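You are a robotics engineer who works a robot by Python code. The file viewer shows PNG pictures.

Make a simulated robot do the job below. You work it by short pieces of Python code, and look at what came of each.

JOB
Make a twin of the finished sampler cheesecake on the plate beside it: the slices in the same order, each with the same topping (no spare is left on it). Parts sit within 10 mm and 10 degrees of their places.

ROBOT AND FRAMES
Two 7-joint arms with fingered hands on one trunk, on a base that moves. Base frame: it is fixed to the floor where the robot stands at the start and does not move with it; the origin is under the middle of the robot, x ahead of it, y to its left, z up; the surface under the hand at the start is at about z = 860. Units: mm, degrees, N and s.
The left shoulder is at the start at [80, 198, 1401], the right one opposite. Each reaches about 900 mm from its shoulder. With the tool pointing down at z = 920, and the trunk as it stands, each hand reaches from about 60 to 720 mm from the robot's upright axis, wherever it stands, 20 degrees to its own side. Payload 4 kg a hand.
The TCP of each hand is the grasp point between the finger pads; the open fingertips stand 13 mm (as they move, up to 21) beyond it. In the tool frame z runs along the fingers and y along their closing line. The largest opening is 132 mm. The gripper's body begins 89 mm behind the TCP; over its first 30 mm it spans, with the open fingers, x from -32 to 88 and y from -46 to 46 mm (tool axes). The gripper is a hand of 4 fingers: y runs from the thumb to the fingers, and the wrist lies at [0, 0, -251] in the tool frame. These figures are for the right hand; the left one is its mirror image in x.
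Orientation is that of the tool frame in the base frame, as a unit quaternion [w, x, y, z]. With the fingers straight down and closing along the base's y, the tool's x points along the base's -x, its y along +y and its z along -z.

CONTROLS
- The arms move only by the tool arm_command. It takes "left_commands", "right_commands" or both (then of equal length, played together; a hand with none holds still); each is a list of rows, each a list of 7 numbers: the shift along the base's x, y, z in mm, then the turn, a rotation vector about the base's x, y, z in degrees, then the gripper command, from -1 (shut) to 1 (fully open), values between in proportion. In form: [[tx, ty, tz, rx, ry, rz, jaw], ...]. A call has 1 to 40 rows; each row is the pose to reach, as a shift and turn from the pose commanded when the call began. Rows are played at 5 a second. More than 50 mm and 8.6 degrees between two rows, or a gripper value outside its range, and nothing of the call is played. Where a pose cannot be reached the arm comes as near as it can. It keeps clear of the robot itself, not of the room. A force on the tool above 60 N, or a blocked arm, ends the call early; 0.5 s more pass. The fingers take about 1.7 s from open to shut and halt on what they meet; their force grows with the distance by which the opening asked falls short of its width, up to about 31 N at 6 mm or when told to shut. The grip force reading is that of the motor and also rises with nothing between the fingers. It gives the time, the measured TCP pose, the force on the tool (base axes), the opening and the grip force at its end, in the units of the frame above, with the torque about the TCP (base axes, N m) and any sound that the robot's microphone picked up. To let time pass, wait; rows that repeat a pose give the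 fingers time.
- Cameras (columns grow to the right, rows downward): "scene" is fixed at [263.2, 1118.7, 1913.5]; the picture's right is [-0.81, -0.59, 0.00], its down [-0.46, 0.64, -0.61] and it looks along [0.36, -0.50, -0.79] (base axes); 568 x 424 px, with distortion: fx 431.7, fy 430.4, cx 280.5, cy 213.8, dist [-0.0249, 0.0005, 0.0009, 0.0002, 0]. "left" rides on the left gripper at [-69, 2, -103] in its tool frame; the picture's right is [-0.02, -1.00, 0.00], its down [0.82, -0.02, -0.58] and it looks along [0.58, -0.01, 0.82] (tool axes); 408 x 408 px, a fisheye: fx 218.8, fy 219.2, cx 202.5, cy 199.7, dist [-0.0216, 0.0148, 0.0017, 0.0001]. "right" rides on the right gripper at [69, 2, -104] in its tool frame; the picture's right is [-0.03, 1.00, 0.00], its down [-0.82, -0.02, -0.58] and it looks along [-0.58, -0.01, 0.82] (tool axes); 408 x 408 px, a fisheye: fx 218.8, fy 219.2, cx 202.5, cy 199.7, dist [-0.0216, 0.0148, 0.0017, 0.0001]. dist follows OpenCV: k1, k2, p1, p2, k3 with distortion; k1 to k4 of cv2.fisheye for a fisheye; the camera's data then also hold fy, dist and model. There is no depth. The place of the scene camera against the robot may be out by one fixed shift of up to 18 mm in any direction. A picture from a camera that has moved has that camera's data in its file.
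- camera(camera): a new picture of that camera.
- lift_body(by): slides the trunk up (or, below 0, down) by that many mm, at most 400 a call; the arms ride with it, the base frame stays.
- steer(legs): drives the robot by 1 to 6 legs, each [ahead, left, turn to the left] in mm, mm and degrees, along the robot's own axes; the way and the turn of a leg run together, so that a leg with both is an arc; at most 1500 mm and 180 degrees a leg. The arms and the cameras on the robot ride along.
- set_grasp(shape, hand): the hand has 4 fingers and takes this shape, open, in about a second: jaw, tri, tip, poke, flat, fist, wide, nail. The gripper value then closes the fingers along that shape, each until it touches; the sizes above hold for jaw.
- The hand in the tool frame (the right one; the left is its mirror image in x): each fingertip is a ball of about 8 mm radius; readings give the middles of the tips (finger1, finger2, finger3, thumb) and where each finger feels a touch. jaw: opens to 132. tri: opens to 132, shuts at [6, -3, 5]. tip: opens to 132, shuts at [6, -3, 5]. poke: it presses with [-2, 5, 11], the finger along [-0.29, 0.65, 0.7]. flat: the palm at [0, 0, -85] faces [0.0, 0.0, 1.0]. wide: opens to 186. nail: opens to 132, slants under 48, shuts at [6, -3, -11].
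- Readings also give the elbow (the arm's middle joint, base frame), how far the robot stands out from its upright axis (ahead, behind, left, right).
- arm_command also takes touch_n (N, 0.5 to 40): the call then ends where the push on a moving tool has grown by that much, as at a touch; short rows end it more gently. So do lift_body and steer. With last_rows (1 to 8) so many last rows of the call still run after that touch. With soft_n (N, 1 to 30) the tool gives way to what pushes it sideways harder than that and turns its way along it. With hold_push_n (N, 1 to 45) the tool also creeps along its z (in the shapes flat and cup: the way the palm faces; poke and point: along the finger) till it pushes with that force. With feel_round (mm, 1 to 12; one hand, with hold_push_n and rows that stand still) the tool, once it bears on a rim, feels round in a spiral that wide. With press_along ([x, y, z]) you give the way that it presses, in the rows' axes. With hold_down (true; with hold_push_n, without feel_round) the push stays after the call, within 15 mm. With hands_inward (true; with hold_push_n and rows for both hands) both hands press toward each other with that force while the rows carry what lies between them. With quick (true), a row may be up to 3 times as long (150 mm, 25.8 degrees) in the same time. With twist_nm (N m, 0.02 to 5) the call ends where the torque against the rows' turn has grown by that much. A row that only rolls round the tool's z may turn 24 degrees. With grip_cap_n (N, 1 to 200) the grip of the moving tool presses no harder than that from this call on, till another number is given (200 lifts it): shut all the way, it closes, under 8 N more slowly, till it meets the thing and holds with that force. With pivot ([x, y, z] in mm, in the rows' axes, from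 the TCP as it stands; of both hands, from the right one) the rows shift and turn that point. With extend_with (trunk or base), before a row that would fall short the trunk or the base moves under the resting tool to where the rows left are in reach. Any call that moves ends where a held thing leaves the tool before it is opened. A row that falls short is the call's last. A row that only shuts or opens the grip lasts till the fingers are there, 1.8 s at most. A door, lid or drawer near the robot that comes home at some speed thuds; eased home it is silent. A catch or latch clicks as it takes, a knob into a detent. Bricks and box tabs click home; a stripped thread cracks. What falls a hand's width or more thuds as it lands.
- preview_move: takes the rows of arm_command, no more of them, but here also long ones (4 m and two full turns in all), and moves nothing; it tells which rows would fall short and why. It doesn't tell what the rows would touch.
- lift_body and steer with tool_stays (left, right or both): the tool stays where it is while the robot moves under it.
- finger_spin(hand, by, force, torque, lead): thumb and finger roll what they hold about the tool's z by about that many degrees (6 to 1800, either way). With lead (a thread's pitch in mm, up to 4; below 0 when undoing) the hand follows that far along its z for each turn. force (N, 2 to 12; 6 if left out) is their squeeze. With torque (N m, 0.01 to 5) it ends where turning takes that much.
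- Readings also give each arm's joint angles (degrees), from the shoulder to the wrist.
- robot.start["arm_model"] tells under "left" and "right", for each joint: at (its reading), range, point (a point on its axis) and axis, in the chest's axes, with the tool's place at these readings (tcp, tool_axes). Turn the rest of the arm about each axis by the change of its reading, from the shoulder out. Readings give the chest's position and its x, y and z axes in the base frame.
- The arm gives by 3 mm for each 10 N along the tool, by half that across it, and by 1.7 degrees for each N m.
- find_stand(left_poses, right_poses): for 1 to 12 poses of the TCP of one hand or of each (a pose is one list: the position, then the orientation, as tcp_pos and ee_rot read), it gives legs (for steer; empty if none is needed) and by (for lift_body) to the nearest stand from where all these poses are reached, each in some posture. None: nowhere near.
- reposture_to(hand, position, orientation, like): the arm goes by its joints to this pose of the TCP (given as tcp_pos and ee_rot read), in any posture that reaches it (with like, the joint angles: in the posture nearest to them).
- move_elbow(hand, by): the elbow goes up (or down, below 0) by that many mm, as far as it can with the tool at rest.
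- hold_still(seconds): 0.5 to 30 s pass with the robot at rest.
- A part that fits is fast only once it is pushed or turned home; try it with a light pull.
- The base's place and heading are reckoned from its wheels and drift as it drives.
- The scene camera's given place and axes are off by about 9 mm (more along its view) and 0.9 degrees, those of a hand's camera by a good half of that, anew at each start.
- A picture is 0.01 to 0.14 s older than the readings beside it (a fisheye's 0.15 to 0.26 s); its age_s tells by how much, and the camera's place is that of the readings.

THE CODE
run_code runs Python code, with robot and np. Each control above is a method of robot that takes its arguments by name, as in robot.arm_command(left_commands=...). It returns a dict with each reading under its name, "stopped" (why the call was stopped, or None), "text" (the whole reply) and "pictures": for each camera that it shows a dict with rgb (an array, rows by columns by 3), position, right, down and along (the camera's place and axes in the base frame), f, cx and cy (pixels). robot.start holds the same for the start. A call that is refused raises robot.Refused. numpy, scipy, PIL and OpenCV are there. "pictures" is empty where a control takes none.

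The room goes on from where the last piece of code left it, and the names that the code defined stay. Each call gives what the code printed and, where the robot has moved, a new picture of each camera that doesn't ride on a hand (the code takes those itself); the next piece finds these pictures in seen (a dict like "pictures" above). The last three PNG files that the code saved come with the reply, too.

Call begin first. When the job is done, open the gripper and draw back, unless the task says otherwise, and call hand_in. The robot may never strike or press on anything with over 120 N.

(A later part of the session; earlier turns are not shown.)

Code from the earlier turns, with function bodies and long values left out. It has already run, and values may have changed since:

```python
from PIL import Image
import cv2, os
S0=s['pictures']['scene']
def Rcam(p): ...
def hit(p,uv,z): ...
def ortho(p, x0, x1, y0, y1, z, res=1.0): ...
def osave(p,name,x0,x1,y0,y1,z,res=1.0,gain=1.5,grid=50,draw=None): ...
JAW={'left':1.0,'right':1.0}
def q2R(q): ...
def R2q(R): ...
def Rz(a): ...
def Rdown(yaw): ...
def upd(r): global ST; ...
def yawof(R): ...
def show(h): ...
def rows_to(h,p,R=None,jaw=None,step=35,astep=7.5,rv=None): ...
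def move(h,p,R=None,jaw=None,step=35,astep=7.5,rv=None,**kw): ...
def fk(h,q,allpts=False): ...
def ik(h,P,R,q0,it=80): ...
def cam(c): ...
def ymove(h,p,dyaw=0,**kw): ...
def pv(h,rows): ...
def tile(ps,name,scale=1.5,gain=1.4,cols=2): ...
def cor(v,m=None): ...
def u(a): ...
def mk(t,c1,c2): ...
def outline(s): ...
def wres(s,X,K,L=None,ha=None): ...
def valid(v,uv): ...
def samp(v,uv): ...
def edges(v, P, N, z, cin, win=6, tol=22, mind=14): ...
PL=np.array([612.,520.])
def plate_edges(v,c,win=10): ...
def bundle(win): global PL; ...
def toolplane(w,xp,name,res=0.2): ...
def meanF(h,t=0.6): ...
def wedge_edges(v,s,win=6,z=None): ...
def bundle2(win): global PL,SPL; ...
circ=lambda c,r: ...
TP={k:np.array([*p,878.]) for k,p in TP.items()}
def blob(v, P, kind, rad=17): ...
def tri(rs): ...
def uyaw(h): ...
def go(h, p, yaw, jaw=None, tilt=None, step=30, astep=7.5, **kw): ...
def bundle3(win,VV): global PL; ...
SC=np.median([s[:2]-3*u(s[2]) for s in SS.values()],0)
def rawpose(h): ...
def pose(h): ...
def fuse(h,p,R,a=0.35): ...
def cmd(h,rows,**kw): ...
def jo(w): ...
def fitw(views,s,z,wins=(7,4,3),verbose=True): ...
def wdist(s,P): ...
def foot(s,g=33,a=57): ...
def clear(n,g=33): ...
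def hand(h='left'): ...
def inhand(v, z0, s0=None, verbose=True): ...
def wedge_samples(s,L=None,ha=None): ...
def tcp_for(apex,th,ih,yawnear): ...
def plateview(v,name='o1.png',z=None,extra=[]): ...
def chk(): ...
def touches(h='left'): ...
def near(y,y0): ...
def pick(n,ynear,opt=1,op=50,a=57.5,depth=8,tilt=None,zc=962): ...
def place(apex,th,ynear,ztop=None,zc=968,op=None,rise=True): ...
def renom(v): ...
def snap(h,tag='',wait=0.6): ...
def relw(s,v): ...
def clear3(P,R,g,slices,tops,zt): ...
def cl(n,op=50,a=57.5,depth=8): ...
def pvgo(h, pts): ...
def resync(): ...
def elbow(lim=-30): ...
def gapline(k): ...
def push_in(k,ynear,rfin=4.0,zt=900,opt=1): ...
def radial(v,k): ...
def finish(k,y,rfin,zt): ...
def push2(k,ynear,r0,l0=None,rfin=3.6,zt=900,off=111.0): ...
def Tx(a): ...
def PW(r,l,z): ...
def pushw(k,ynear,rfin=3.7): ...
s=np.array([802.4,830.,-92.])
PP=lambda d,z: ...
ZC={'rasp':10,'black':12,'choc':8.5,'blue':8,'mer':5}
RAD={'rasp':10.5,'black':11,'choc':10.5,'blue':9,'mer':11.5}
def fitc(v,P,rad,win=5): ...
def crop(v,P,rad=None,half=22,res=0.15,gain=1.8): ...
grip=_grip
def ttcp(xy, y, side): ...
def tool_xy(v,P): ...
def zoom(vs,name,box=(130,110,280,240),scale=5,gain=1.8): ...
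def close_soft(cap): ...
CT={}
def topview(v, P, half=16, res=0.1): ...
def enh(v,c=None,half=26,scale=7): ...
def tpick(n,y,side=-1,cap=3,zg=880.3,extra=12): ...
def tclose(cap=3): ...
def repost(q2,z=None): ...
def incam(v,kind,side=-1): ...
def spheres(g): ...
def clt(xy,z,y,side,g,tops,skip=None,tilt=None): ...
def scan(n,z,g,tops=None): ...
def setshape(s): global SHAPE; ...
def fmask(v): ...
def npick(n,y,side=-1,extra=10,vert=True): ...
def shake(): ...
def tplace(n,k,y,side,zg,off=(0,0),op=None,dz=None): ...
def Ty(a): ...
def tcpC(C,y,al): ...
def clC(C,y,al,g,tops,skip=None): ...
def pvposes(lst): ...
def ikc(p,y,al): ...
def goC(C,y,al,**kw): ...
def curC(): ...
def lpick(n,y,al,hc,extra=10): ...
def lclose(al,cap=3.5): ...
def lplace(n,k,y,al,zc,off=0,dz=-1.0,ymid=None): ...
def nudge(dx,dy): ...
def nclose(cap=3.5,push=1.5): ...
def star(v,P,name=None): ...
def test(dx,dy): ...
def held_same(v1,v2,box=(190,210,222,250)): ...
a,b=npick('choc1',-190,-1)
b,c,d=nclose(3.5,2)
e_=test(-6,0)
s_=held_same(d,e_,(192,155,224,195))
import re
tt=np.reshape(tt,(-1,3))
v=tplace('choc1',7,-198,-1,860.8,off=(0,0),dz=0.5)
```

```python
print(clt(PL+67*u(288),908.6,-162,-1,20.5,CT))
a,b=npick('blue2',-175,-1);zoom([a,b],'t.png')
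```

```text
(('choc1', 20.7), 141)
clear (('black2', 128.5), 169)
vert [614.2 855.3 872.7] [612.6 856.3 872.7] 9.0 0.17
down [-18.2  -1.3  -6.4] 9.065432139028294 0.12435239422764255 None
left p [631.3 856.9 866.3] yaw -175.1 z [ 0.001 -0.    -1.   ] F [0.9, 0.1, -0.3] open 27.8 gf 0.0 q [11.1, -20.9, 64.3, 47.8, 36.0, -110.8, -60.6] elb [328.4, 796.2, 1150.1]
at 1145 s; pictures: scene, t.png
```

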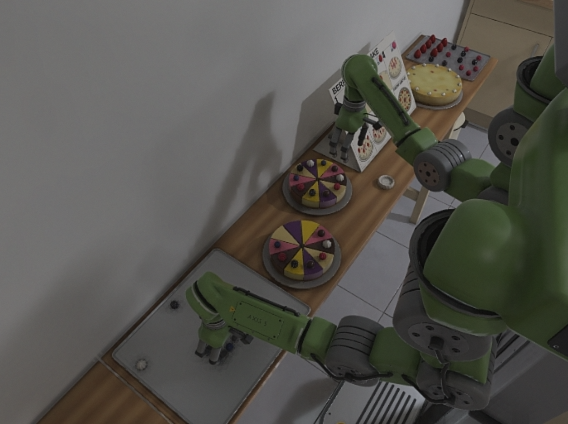

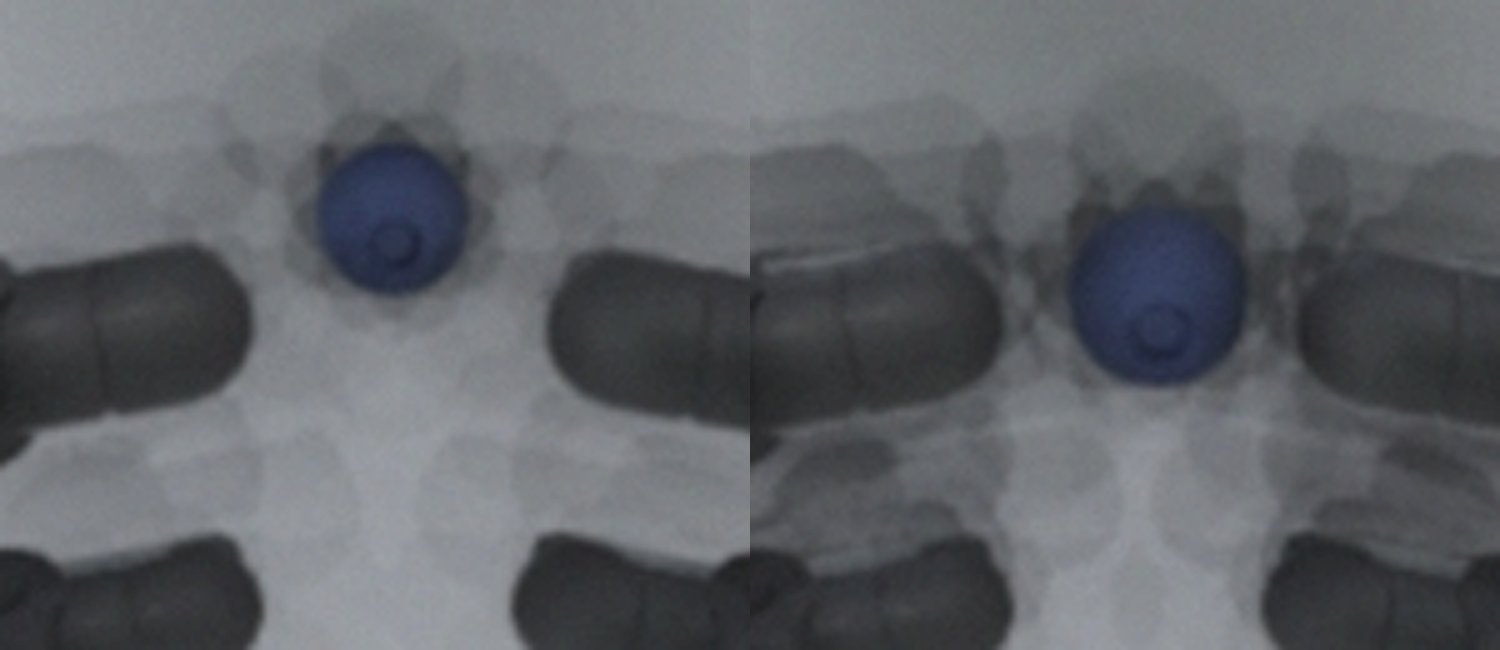

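```python
def verify(d,e_,box):
    s_=held_same(d,e_,box);print(s_);assert touches() and np.abs(s_).max()<1.2
    tt=np.reshape([float(x) for x in re.findall(r'-?\d+\.\d+',touches())],(-1,3));print(tt.mean(0));assert len(tt)==2 and tt[:,2].mean()<-9.3 and abs(abs(tt[:,0].mean())-18)<1.9
nudge(-0.3,-0.7)
b,c,d=nclose(3.5,1.5);e_=test(6,0);zoom([b,c,d,e_],'t2.png',box=(150,130,260,220),scale=3.4)
verify(d,e_,(192,155,224,195))
v=tplace('blue2',8,-162,-1,860.8,off=(0,-0.5),dz=0.3);show('left')
for y in range(-300,0,9):
    print(y,[clt(PL+67*u(324),908.6,y,s,23,CT)[0][1] for s in(-1,1)],end=' | ')
print()
for y in range(-275,21,5):
    R=Rdown(y);S=spheres(24);ym=[]
    for side in(-1,1):
        P=np.r_[ttcp(TP['mer1'],y,side),861.3];C=S[:,:3]@R.T+P
        rim=min(np.hypot(np.maximum(np.minimum(1037-C[:,1],833-C[:,0]),0),np.maximum(C[:,2]-871,0))-S[:,3])
        ym.append((clt(TP['mer1'],861.3,y,side,24,TP,'mer1'),round(float(rim),1)))
    if max(b for a,b in ym)>3: print(y,ym)
```

```text
STOPPED: stopped in row 7 (left hand): the force on the tool changed by as much as was asked; the commanded pose now lies on the row's line, as far along as the tool got
touch z 861.6
 tips [[-17.9, 15.6, -10.9], [18.3, 7.5, -11.1], [18.3, -7.0, -11.2], [-18.0, -17.8, -11.1]] open 10.0 gf 3.0 F [0.1, 0.6, 2.4] []
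zg 861.394683646162 [-0.55, 0.5, 1.49]
 tips [[-17.5, 14.8, -10.5], [17.7, 6.5, -10.7], [17.9, -6.1, -11.2], [-18.0, -15.2, -11.2]] open 6.9 gf 3.8 F [-0.3, -1.3, 0.9] ['left_touch: [[-18.2, 8.7, -11.3], -, -, [-19.4, -8.4, -11.6]]']
 tips [[-17.5, 14.8, -10.5], [17.7, 6.5, -10.7], [17.9, -6.1, -11.2], [-18.0, -15.2, -11.2]] open 6.9 gf 3.5 F [0.1, 0.2, 1.0] ['left_touch: [[-17.7, 8.8, -11.2], -, -, [-19.5, -8.8, -10.3]]']
[-0.13 -0.07]
[-18.6    0.   -10.75]
clear (('choc1', 20.7), 141)
 tips [[-18.0, 14.8, -10.1], [17.7, 6.5, -10.7], [17.9, -6.1, -11.2], [-18.4, -14.5, -10.6]] open 6.5 gf 3.2 F [0.4, -0.6, 0.9] ['left_touch: [[-17.4, 8.9, -11.1], -, -, [-18.3, -7.9, -11.1]]']
 tips [[-18.1, 15.2, -11.2], [17.7, 6.5, -10.7], [17.9, -6.1, -11.2], [-18.2, -15.1, -11.5]] open 6.8 gf 3.5 F [-0.6, 0.5, -0.4] ['left_touch: [[-18.3, 9.6, -10.6], -, -, [-19.0, -9.3, -10.9]]']
z 0.125 [0.01 0.48 0.4 ]
 tips [[-17.9, 19.6, -11.6], [17.6, 20.7, -10.9], [18.6, -20.1, -10.5], [-18.2, -19.7, -10.9]] open 23.5 gf 0.1 F [0.9, 0.0, 0.2] []
blue2 err [-1.3  0.5] 9.08059918856362 0.07213875629930122
left p [706.6 488.4 964.8] yaw -162.0 z [-0.002  0.    -1.   ] F [0.3, -0.4, 0.5] open 47.7 gf 0.0 q [-32.8, 22.0, 54.4, 15.6, 36.7, -112.3, -2.7] elb [446.0, 655.9, 1244.7]
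-300 [-15.3, 15.0] | -291 [-15.7, 16.7] | -282 [-11.8, 12.6] | -273 [-7.0, 7.7] | -264 [-1.5, 2.4] | -255 [-3.3, -3.3] | -246 [-8.4, -8.4] | -237 [-11.5, -11.5] | -228 [-9.7, -9.7] | -219 [-5.0, -5.0] | -210 [0.6, 0.2] | -201 [6.1, -5.5] | -192 [11.2, -10.6] | -183 [15.5, -14.8] | -174 [18.7, -16.2] | -165 [18.1, -13.4] | -156 [11.3, -12.0] | -147 [7.1, -8.2] | -138 [6.2, -11.2] | -129 [9.3, -13.3] | -120 [15.0, -15.3] | -111 [16.7, -15.7] | -102 [12.6, -11.8] | -93 [7.7, -7.0] | -84 [2.4, -1.5] | -75 [-3.3, -3.3] | -66 [-8.4, -8.4] | -57 [-11.5, -11.5] | -48 [-9.7, -9.7] | -39 [-5.0, -5.0] | -30 [0.2, 0.6] | -21 [-5.5, 6.1] | -12 [-10.6, 11.2] | -3 [-14.8, 15.5] | 
-275 [((('wall', 27.7), 44), 13.5), ((('wall', 24.6), 41), -7.0)]
-270 [((('wall', 27.5), 43), 16.4), ((('wall', 27.5), 43), -7.0)]
-265 [((('wall', 24.6), 41), 13.5), ((('wall', 27.7), 44), -7.0)]
-260 [((('wall', 22.1), 40), 10.2), ((('wall', 28.3), 46), -7.0)]
-255 [((('wall', 20.1), 38), 7.0), ((('wall', 29.4), 48), -7.0)]
-250 [((('wall', 18.5), 37), 4.2), ((('wall', 30.8), 49), -7.0)]
-110 [((('wall', 18.5), 37), -7.0), ((('wall', 30.8), 49), 4.2)]
-105 [((('wall', 20.1), 38), -7.0), ((('wall', 29.4), 48), 7.0)]
-100 [((('wall', 22.1), 40), -7.0), ((('wall', 28.3), 46), 10.2)]
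-95 [((('wall', 24.6), 41), -7.0), ((('wall', 27.7), 44), 13.5)]
-90 [((('wall', 27.5), 43), -7.0), ((('wall', 27.5), 43), 16.4)]
-85 [((('wall', 27.7), 44), -7.0), ((('wall', 24.6), 41), 13.5)]
-80 [((('wall', 28.3), 46), -7.0), ((('wall', 22.1), 40), 10.2)]
-75 [((('wall', 29.4), 48), -7.0), ((('wall', 20.1), 38), 7.0)]
-70 [((('wall', 30.8), 49), -7.0), ((('wall', 18.5), 37), 4.2)]
at 1179 s; pictures: scene, t2.png, t.png, o1.png
```

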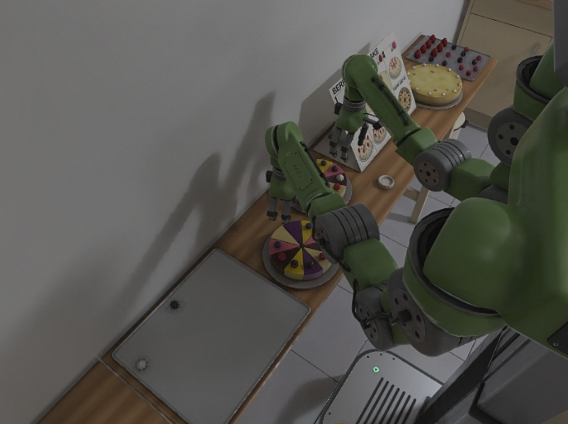

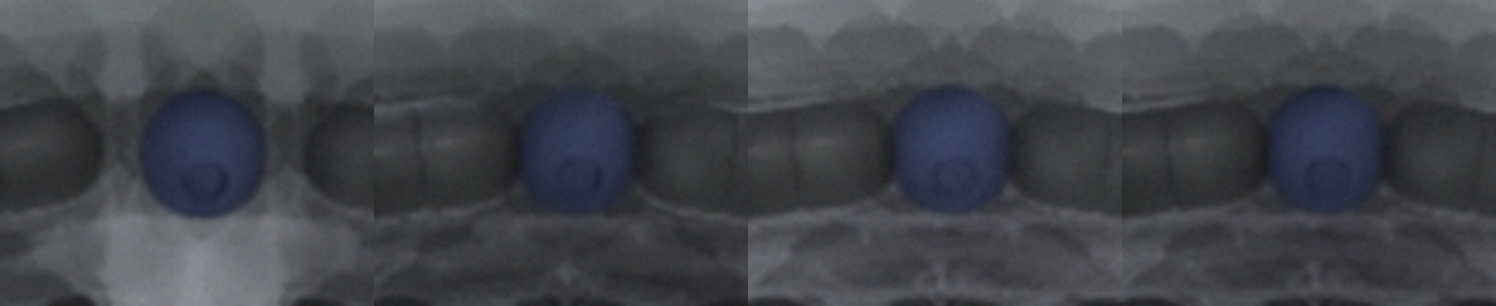

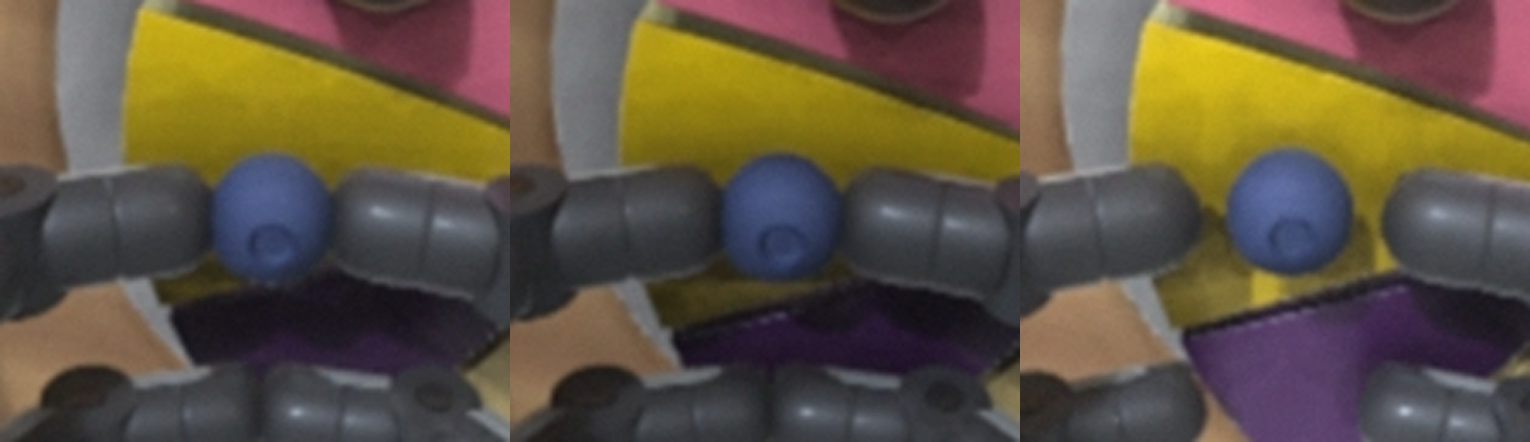

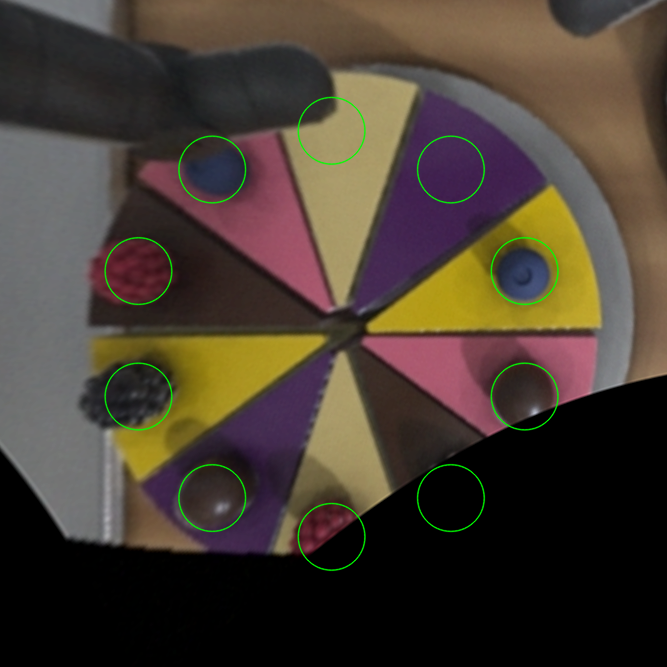

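```python
go('left',[690,740,968],-125,jaw=jo(32));chk();go('left',[740,950,920],-90);chk()
print(robot.preview_move(left_commands=rows_to('left',[756,994,860]))['text'].split('\n')[0])
a,b=npick('mer1',-90,+1,extra=8,vert=False);zoom([a,b],'t.png',box=(130,170,280,300))
```

```text
every row is in reach
clear (('wall', 27.7), 43)
down [18.3  1.2 -3.5] 12.318948111625424 0.7854071364303756 None
left p [756.6 994.1 866.1] yaw -89.9 z [-0.001  0.002 -1.   ] F [0.4, 1.3, -0.4] open 31.5 gf 0.1 q [22.5, 32.9, 32.4, 11.4, 26.9, -91.4, 4.7] elb [489.0, 880.7, 1225.1]
at 1189 s; pictures: scene, t.png
```

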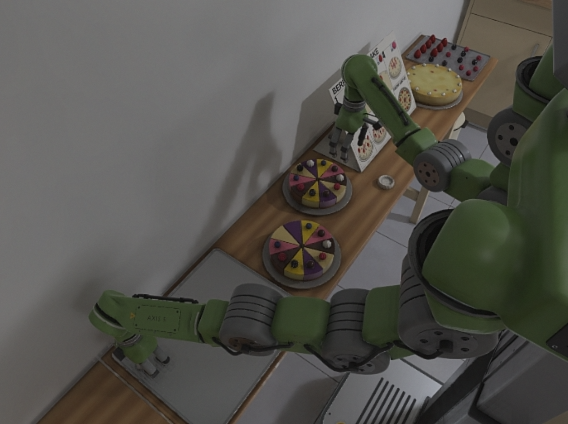

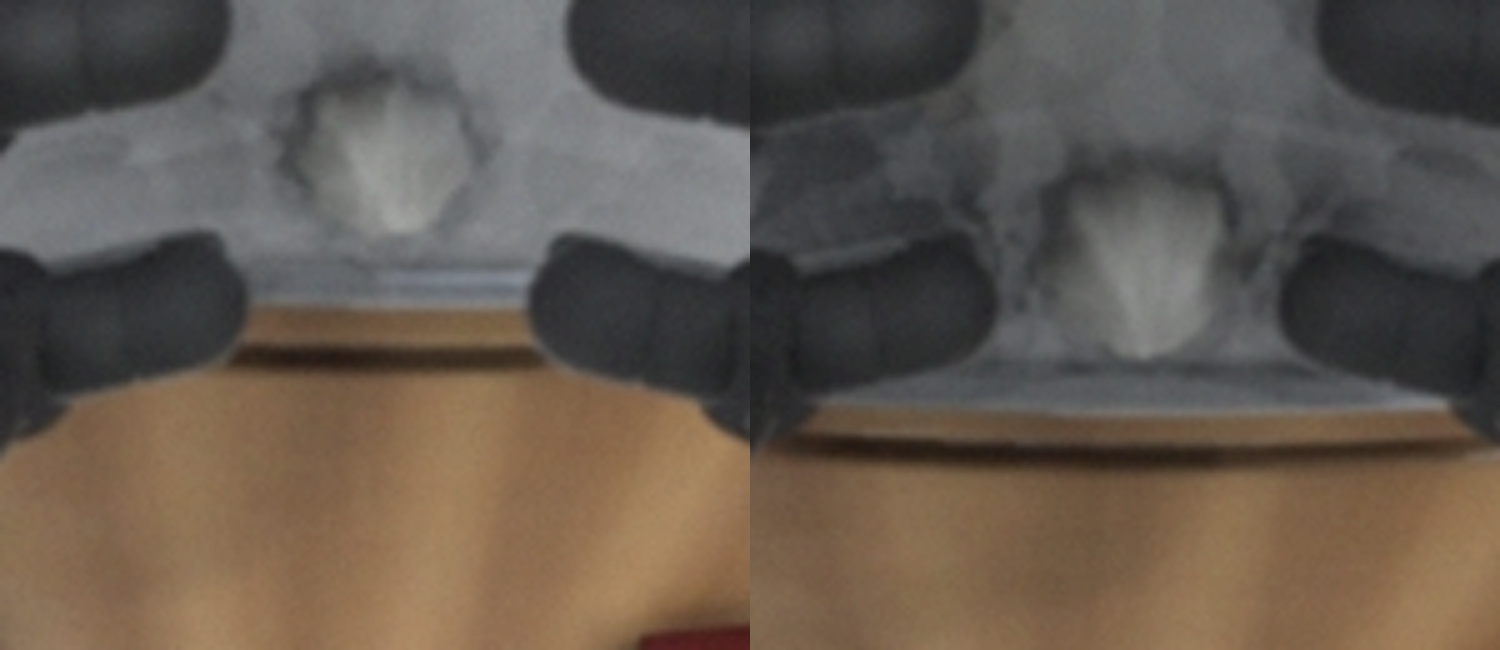

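```python
b,c,d=nclose(3.5,2);e_=test(-4,-5);zoom([b,c,d,e_],'t2.png',box=(150,190,260,280),scale=3.4)
verify(d,e_,(190,210,222,250))
v=tplace('mer1',9,-301.2,+1,860.8,off=(-0.5,0),dz=0.3);show('left');print(star(v,CT['mer1']))
```

```text
STOPPED: stopped in row 7 (left hand): the force on the tool changed by as much as was asked; the commanded pose now lies on the row's line, as far along as the tool got
touch z 862.4
 tips [[-18.3, 3.5, -11.2], [18.6, 17.6, -10.9], [17.9, -18.6, -10.8], [-17.5, -8.7, -10.7]] open 6.6 gf 3.6 F [-0.5, 0.7, 2.2] ['left_touch: [-, [19.9, 13.0, -9.2], [18.1, -13.2, -9.4], -]']
zg 860.5385067438415 [0.57, 0.89, 2.34]
STOPPED: stopped in row 3 (left hand): the held thing left the tool; the commanded pose is now the measured one
 tips [[-18.3, 3.5, -11.2], [18.6, 17.6, -10.9], [17.9, -18.6, -10.8], [-17.5, -8.7, -10.7]] open 6.7 gf 3.7 F [-0.3, 0.1, 0.1] ['left_touch: [-, [18.3, 11.1, -10.1], [17.7, -11.7, -11.0], -]']
 tips [[-18.3, 3.5, -11.2], [18.6, 17.6, -10.9], [17.9, -18.6, -10.8], [-17.5, -8.7, -10.7]] open 6.7 gf 3.1 F [0.0, -0.9, -0.1] ['left_touch: [-, [19.4, 10.4, -10.2], [18.6, -11.8, -10.7], -]']
[-0.08  0.3 ]
[ 19.    -0.7  -10.45]
clear (('blue1', 14.2), 108)
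 tips [[-18.3, 3.5, -11.2], [18.6, 17.6, -10.9], [17.9, -18.6, -10.8], [-17.5, -8.7, -10.7]] open 6.7 gf 3.6 F [-0.2, -0.1, -0.4] ['left_touch: [-, [19.4, 10.7, -10.5], [18.3, -12.4, -11.6], -]']
 tips [[-18.3, 3.5, -11.2], [18.6, 17.6, -10.9], [17.9, -18.6, -10.8], [-17.5, -8.7, -10.7]] open 6.7 gf 3.5 F [-0.3, -0.9, -0.5] ['left_touch: [-, [19.7, 11.2, -10.7], [18.6, -11.9, -10.8], -]']
z 0.37000000000000455 [ 0.27 -0.36  0.12]
 tips [[-18.1, 23.5, -11.5], [17.7, 23.5, -11.4], [18.3, -23.1, -11.0], [-18.1, -23.2, -10.6]] open 28.4 gf 0.0 F [-0.8, -0.3, -0.8] []
mer1 err [ 0.3 -0.8] 11.370528077254836 0.4484439681708725
left p [638.3 431.8 965.5] yaw 58.8 z [ 0.002 -0.002 -1.   ] F [0.8, -0.3, 0.2] open 47.5 gf 0.1 q [-42.1, 14.4, 55.9, 26.6, 40.4, -119.0, -129.0] elb [406.4, 641.9, 1217.8]
[(5, 0.2), (6, 1.4), (7, 3.1), (8, 16.4), (9, 3.0), (10, 2.6), (11, 1.4), (12, 1.0)]
11.795794299411117
at 1238 s; pictures: scene, t2.png, t.png, o1.png
```

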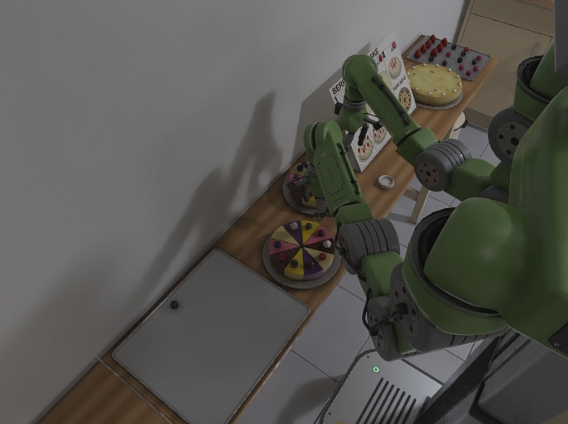

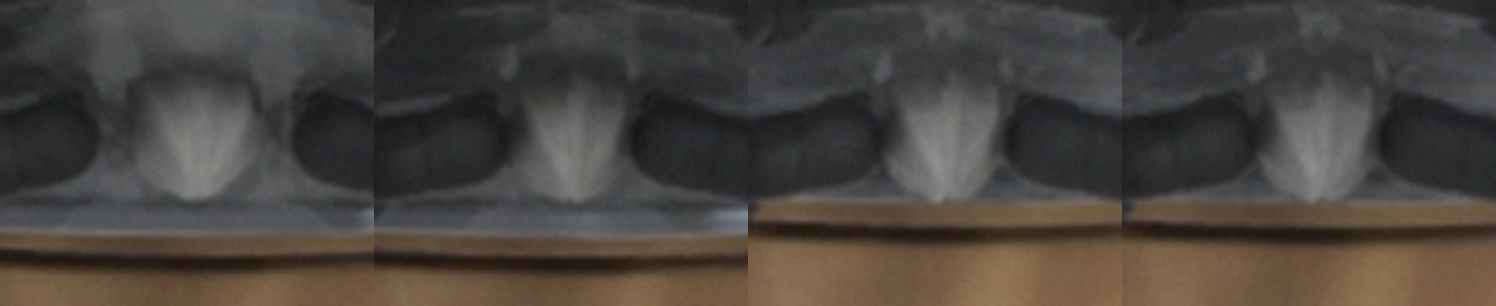

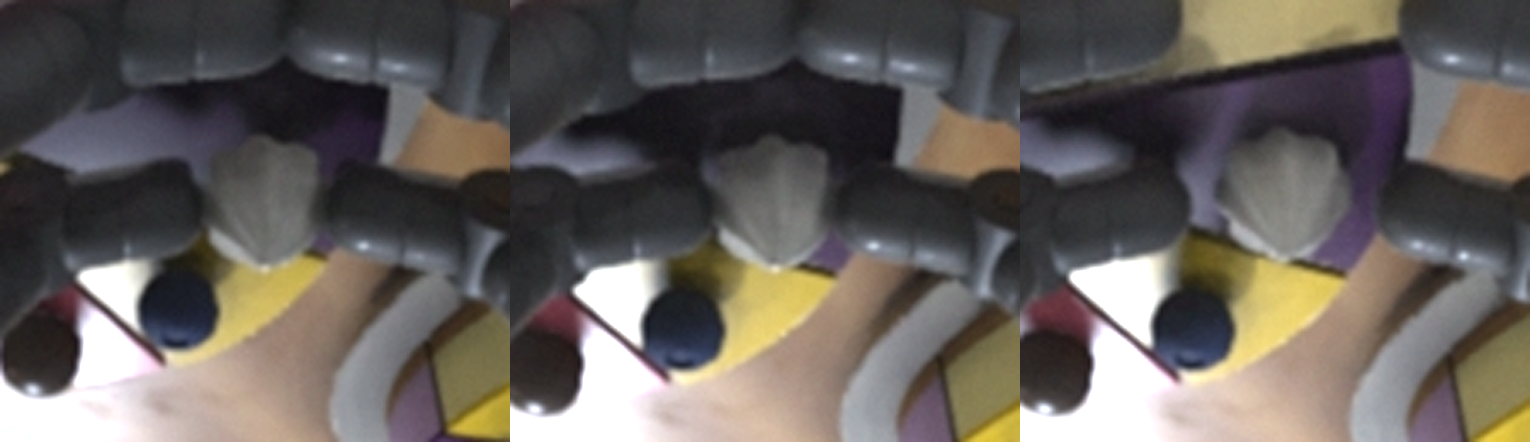

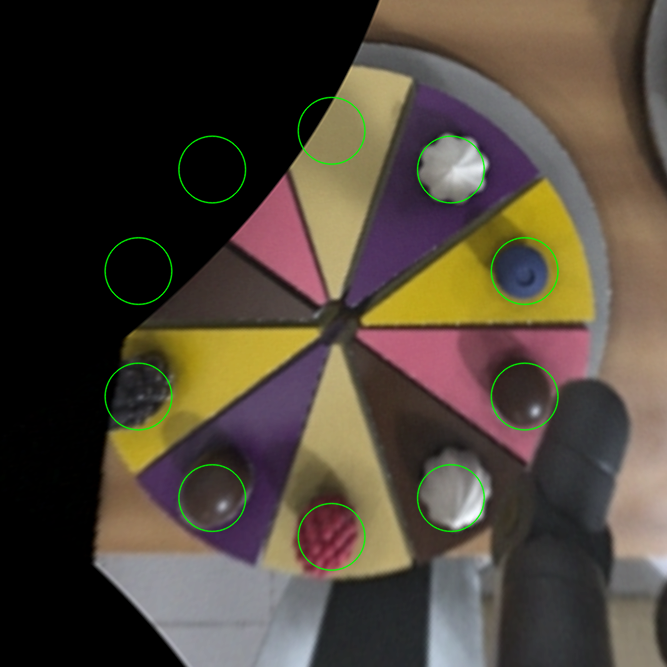

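```python
go('right',[560,200,1030],0);go('right',[540,100,1030],0);show('right')
go('left',[660,600,975],-240);go('left',[690,740,975],-180);setshape('jaw');grip('left',jo(32),4)
CT2=dict(CT);CT2['blue9']=np.r_[CT['mer1'][:2],923];CT2['blue6']=np.r_[CT['mer2'][:2],923]
for al in(30,35):
  for y in(-80,-90,-100,-110,-120,-130):
    C=np.r_[PL+67*u(0),924.3];print(al,y,clC(C,y,al,22.5,CT2),ikc(tcpC(C,y,al),y,al))
a,b=lpick('black2',-180,33,11.5);zoom([a,b],'t.png',box=(120,70,290,270),scale=4)
```

```text
right p [ 540.    99.8 1030. ] yaw 0.0 z [-0.     0.001 -1.   ] F [-0.3, -0.5, -1.4] open 66.1 gf 0.0 q [44.8, -18.8, 79.4, 53.2, 62.4, -150.5, -72.2] elb [329.5, 308.7, 1194.5]
30 -80 ('blue1', 6.9) ([-38, 48, 21, 8, 23, -123, 91], 0)
30 -90 ('blue1', 6.3) ([-40, 39, 31, 10, 19, -122, 82], 0)
30 -100 ('blue1', 5.5) ([-41, 30, 39, 13, 16, -121, 72], 0)
30 -110 ('blue1', 4.7) ([-42, 22, 45, 18, 12, -119, 61], 0)
30 -120 ('blue1', 5.8) ([-42, 15, 50, 23, 9, -115, 50], 0)
30 -130 ('blue1', 8.6) ([-43, 9, 53, 29, 6, -112, 38], 0)
35 -80 ('blue1', 9.9) ([-39, 67, -12, 19, 21, -124, 94], 2)
35 -90 ('blue1', 9.4) ([-41, 49, 17, 8, 16, -122, 84], 0)
35 -100 ('blue1', 8.4) ([-42, 37, 32, 10, 12, -121, 75], 0)
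35 -110 ('blue1', 7.5) ([-44, 26, 41, 15, 9, -119, 64], 0)
35 -120 ('blue1', 8.2) ([-44, 18, 47, 21, 5, -116, 53], 0)
35 -130 ('blue1', 8.6) ([-45, 10, 51, 28, 2, -112, 41], 0)
clear ('wall', 10.7)
hover [799.35009925 853.88493103 876.7       ] [799.78153726 853.2528304  876.7       ] 11.113204909527916 0.31222831111189286
down [-0.4 -1.4  0.9] 11.306646636343922 0.3956074775668377 None
left p [812.3 853.8 889.8] yaw -180.0 z [ 0.545  0.002 -0.838] F [0.1, 0.0, 0.5] open 32.3 gf 0.1 q [9.5, -6.8, 53.1, 42.1, 24.0, -65.3, -83.8] elb [370.7, 801.9, 1145.7]
at 1258 s; pictures: scene, t.png
```

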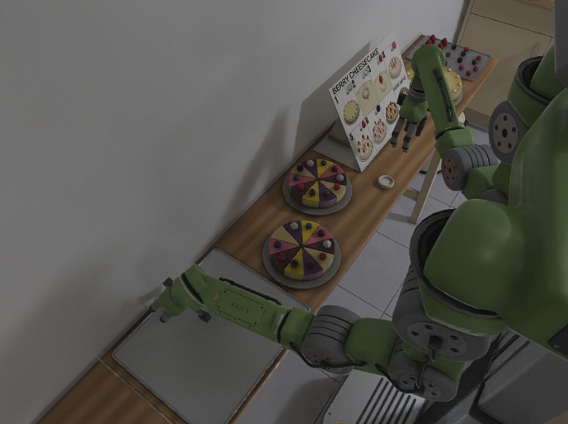

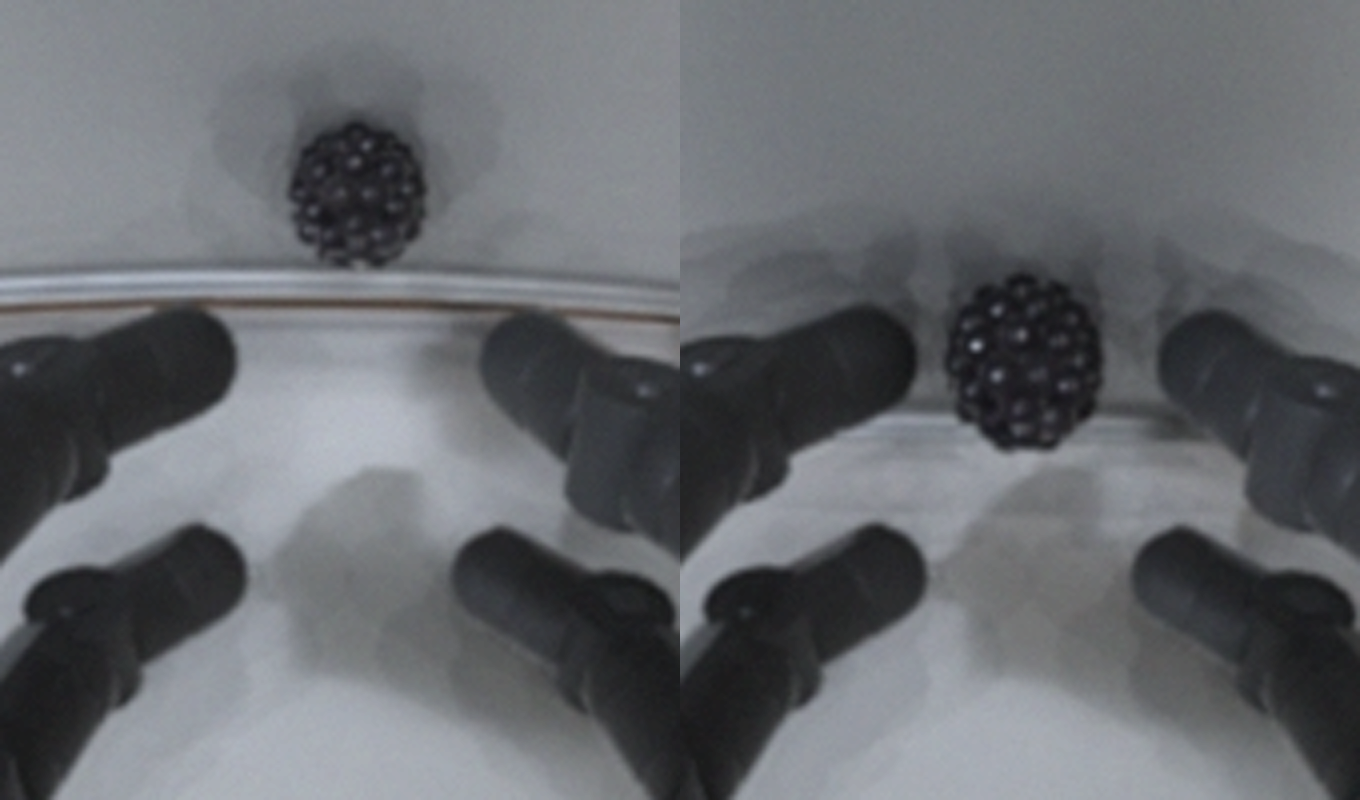

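```python
cmd('left',[[-0.2,-1.5,0,0,0,0,JAW['left']]]*2)
c,d,zc_=lclose(33);print(zc_,held_same(c,d,(192,142,222,178)));zoom([c,d],'t.png',box=(120,70,290,270),scale=4)
```

```text
tips [[-17.9, 18.6, 4.6], [17.7, 5.3, 5.2], [18.0, -6.7, 4.7], [-17.5, -16.6, 4.4]] open 11.9 gf 3.4 F [0.0, 0.7, 0.4] ['left_touch: [[-18.0, 11.9, 6.5], -, -, [-18.7, -9.9, 5.2]]']
 tips [[-17.9, 18.6, 4.6], [17.7, 5.3, 5.2], [18.0, -6.7, 4.7], [-17.5, -16.6, 4.4]] open 11.9 gf 3.9 F [-0.6, -0.2, -0.6] ['left_touch: [[-18.3, 11.4, 5.4], -, -, [-18.5, -10.4, 4.6]]']
 tips [[-17.9, 18.6, 4.6], [17.7, 5.3, 5.2], [18.0, -6.7, 4.7], [-17.5, -16.6, 4.4]] open 11.9 gf 3.5 F [0.0, 0.2, 0.0] ['left_touch: [[-18.1, 10.7, 6.2], -, -, [-17.8, -9.8, 4.7]]']
876.0283410330519 [-0.01 -0.08]
at 1264 s; pictures: scene, t.png
```

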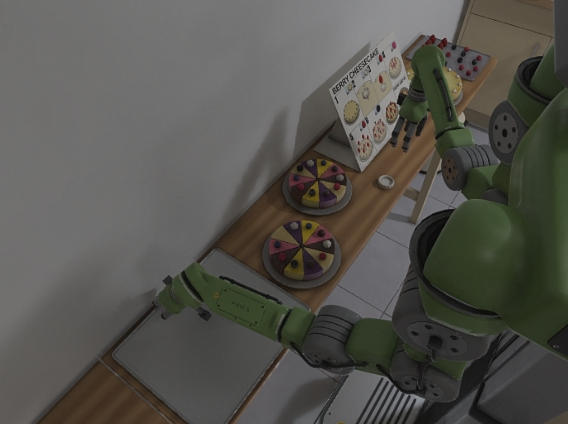

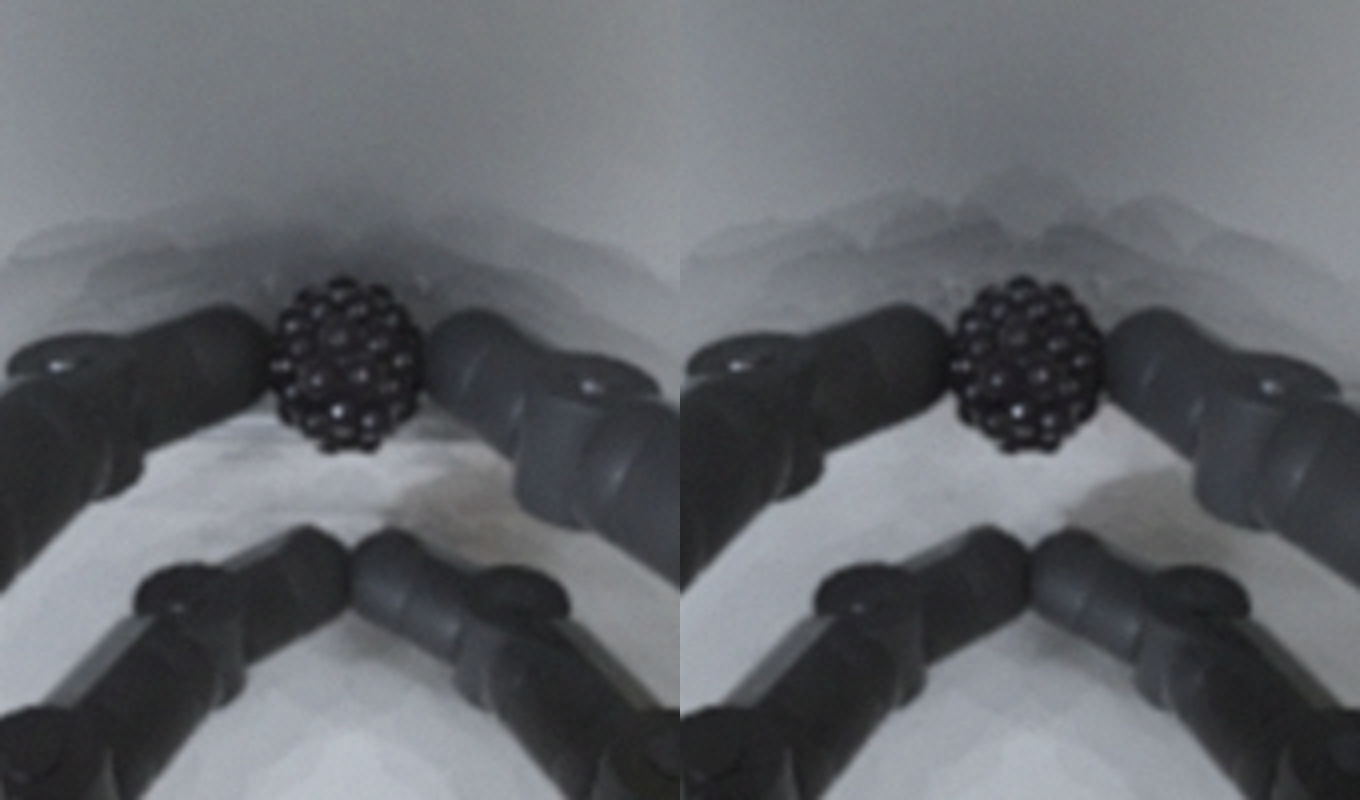

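```python
v=lplace('black2',0,-115,33,875.9,off=0.7,dz=-1.0,ymid=-125);show('left')
```

```text
clear ('blue1', 5.7)
 tips [[-17.9, 18.6, 4.6], [17.7, 5.3, 5.2], [18.0, -6.7, 4.7], [-18.1, -17.7, 5.3]] open 11.2 gf 3.5 F [1.1, 1.0, -0.7] ['left_touch: [[-17.5, 11.8, 5.9], -, -, [-18.7, -11.3, 4.8]]']
 tips [[-18.0, 16.1, 4.7], [17.7, 5.3, 5.2], [18.0, -6.7, 4.7], [-18.1, -17.7, 5.3]] open 11.2 gf 3.7 F [0.0, -0.9, 0.7] ['left_touch: [[-17.9, 11.5, 5.8], -, -, [-18.4, -11.9, 5.2]]']
left p [692.2 543.3 943.6] yaw -115.0 z [ 0.23   0.494 -0.839] F [0.0, -0.9, 0.7] open 11.2 gf 3.7 q [-43.3, 19.0, 50.4, 15.7, 8.1, -117.4, 57.6] elb [413.1, 625.8, 1217.0]
z -1.173989572144933 [-0.13  0.2  -0.14]
 tips [[-18.1, 21.7, 6.6], [17.8, 23.0, 4.8], [17.9, -22.2, 5.1], [-17.7, -21.6, 5.3]] open 28.6 gf 0.2 F [0.5, 0.0, 0.4] []
black2 err [0.6 2.4] 10.951390238870738 0.14913192634263872
left p [715.6 593.8 978.3] yaw -115.0 z [ 0.002 -0.001 -1.   ] F [0.2, 0.1, -0.1] open 69.3 gf 0.0 q [-22.0, 6.8, 69.6, 20.3, 40.2, -118.8, 36.9] elb [426.5, 709.4, 1228.9]
at 1290 s; pictures: scene, t.png, o1.png
```

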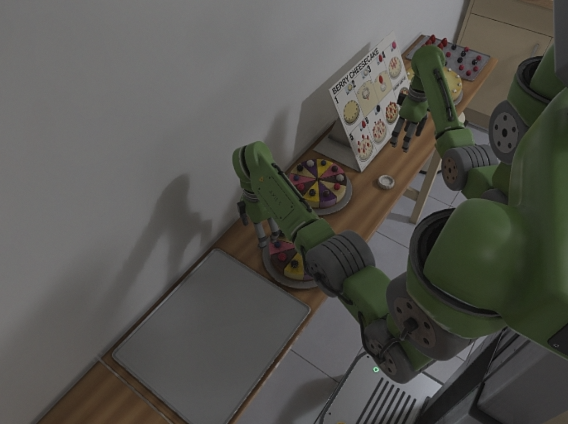

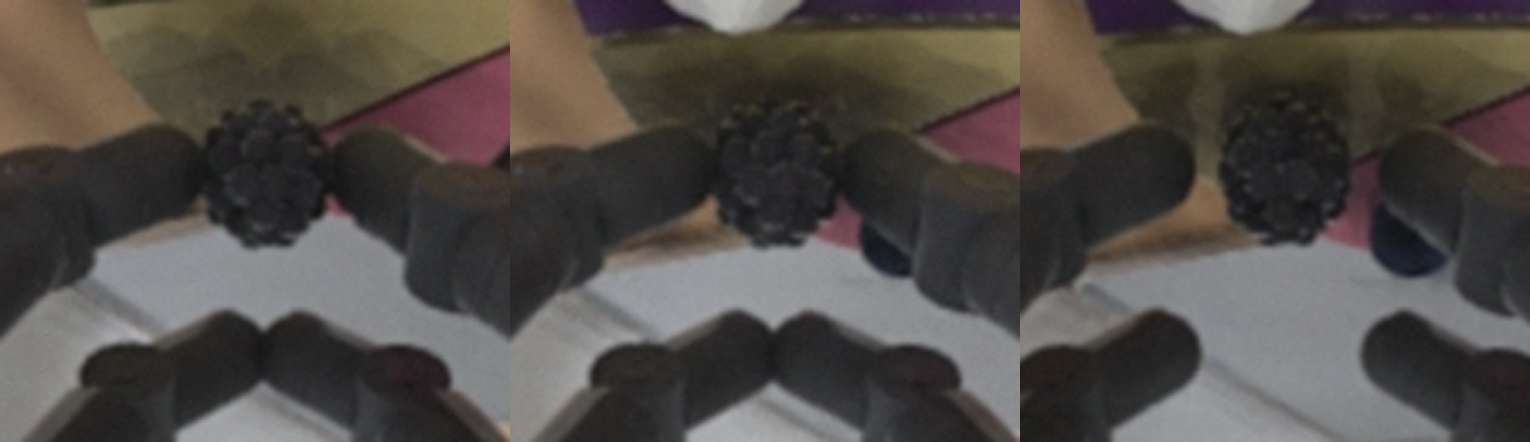

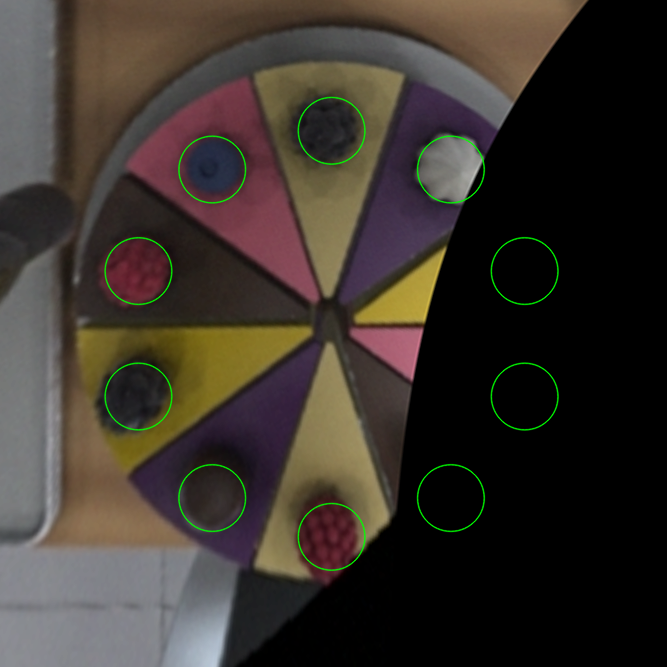

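```python
go('left',[650,860,1000],-150,jaw=1);chk()
go('right',[600,260,1030],0,jaw=1);chk()
PV=[]
for c_ in(SC,PL):
    go('right',[c_[0]+25,c_[1],1012],0);chk();a=snap('right')
    go('right',[c_[0]-40,c_[1],1000],0);chk();b=snap('right');PV.append((a,b))
ims=[osave(cor(vv[0]),None,c_[0]-115,c_[0]+115,c_[1]-115,c_[1]+115,921,0.33,1.5,grid=0,draw=[circ(c_+67*u(36*k),11) for k in range(10)])[:690,:690] for c_,vv in zip((SC,PL),PV)]
Image.fromarray(np.hstack(ims)).save('o1.png')
zoom([PV[0][1],PV[1][1]],'t.png',box=(90,50,320,290),scale=3.2,gain=1.5)
order=['black','blue','rasp','black','choc','rasp','mer','choc','blue','mer']
for k,kind in enumerate(order):
    res=[]
    for c_,vv in zip((SC,PL),PV):
        P,r,e=fitc(vv[0],np.r_[c_+67*u(36*k),912.3+ZC[kind]],RAD[kind],4);res.append(P[:2]-c_)
    print(k,kind,res[0].round(1),res[1].round(1),'diff %.1f'%np.linalg.norm(res[0]-res[1]))
```

```text
0 black [67.   0.2] [66.4  2.4] diff 2.4
1 blue [55.  39.7] [54.5 39.1] diff 0.8
2 rasp [21.6 64.3] [20.1 64.3] diff 1.5
3 black [-19.7  64.4] [-19.3  64.5] diff 0.5
4 choc [-53.5  40.4] [-53.2  39.5] diff 1.0
5 rasp [-66.5   0.8] [-66.3   1.6] diff 0.7
6 mer [-53.8 -38.9] [-53.7 -41.1] diff 2.3
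7 choc [-20.4 -62.4] [-21.5 -62.4] diff 1.1
8 blue [ 21.  -63.3] [ 19.4 -62.9] diff 1.7
9 mer [ 54.9 -39.2] [ 54.1 -40.3] diff 1.4
at 1304 s; pictures: scene, o1.png, t.png
```

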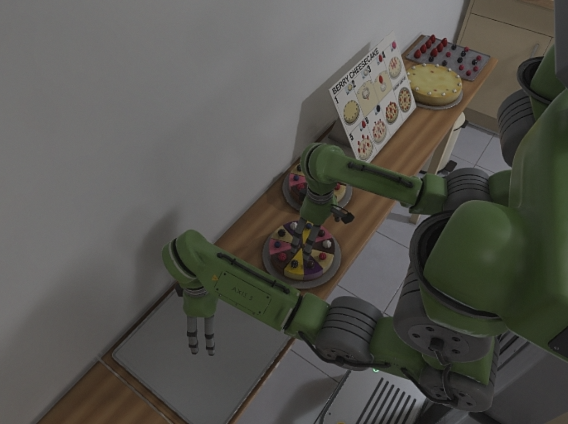

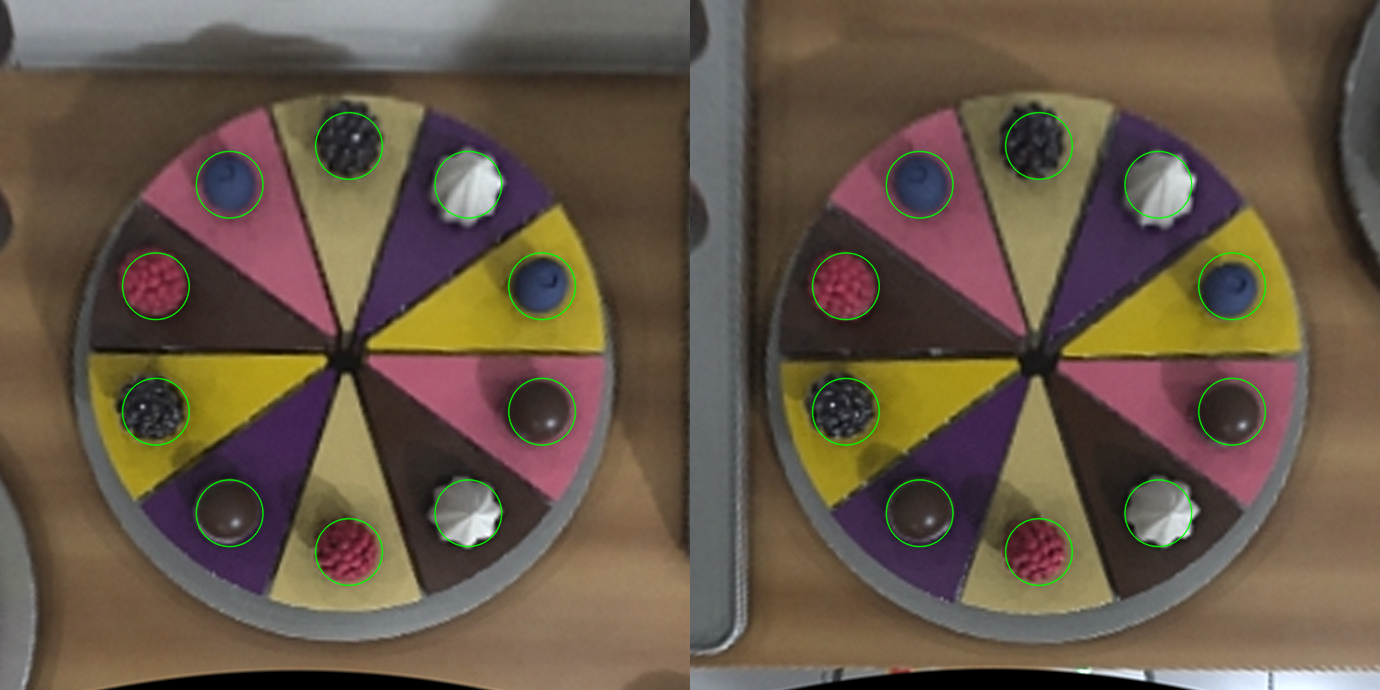

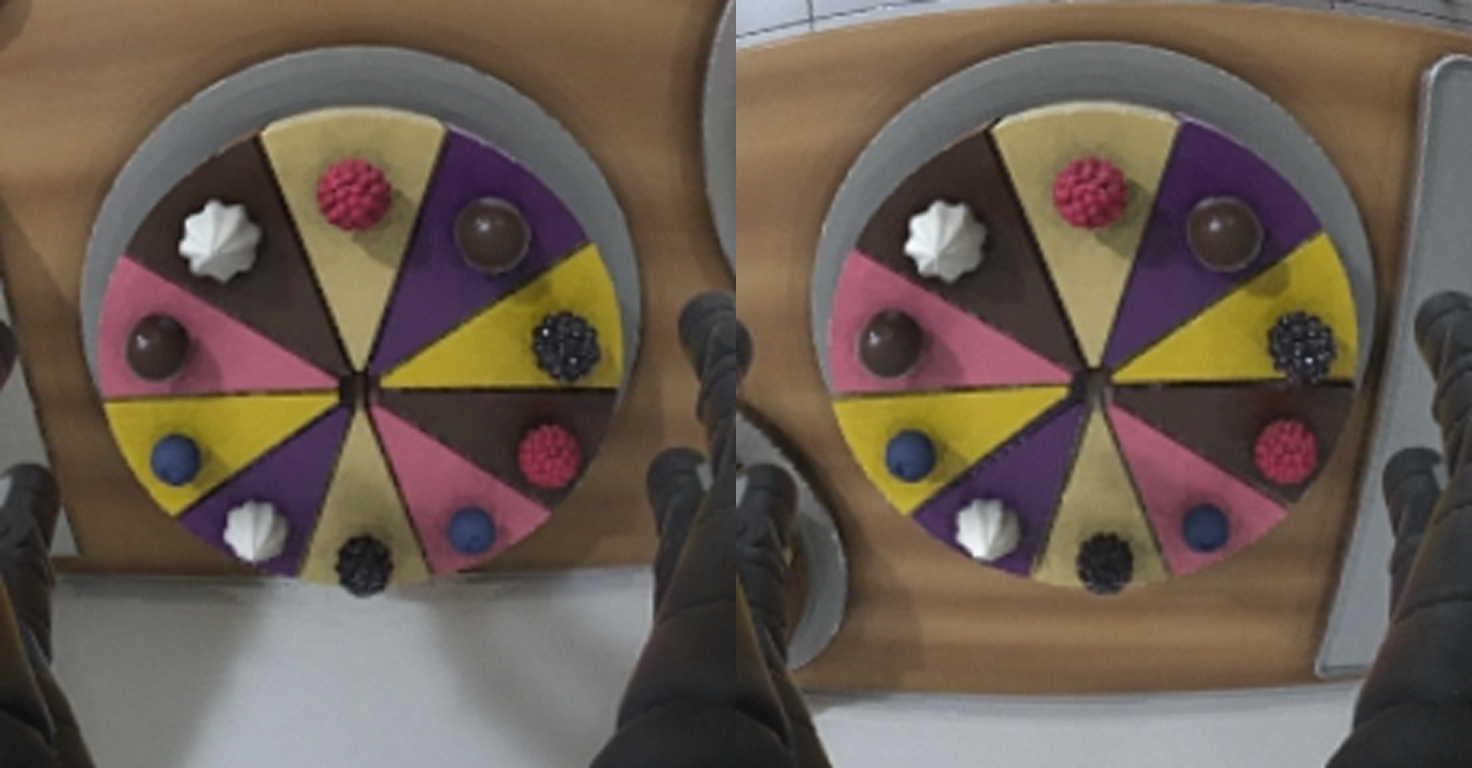

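```python
go('right',[600,380,1035],0);go('right',[545,150,1035],0);chk()
go('left',[600,950,1020],-150);chk()
upd(robot.hold_still(seconds=5));show('left');show('right')
s=cam('scene');a=np.clip(S0['rgb'][20:424,90:500]*1.5,0,255).astype(np.uint8);b=np.clip(s['rgb'][20:424,90:500]*1.5,0,255).astype(np.uint8)
Image.fromarray(cv2.resize(np.hstack([a,b]),None,fx=1.85,fy=1.85,interpolation=cv2.INTER_CUBIC)).save('s.png')
```

```text
STOPPED: stopped in row 3 (right hand): the arm was blocked (arm near the robot's body); the commanded pose is now the measured one
Traceback (most recent call last):
  File "code116", line 2, in <module>
    go('right',[600,380,1035],0);go('right',[545,150,1035],0);chk()
                                                              ~~~^^
  File "code24", line 3, in chk
    if ST['stopped']: raise RuntimeError(ST['stopped'])
                      ^^^^^^^^^^^^^^^^^^^^^^^^^^^^^^^^^
RuntimeError: stopped in row 3 (right hand): the arm was blocked (arm near the robot's body); the commanded pose is now the measured one
at 1307 s; pictures: scene
```

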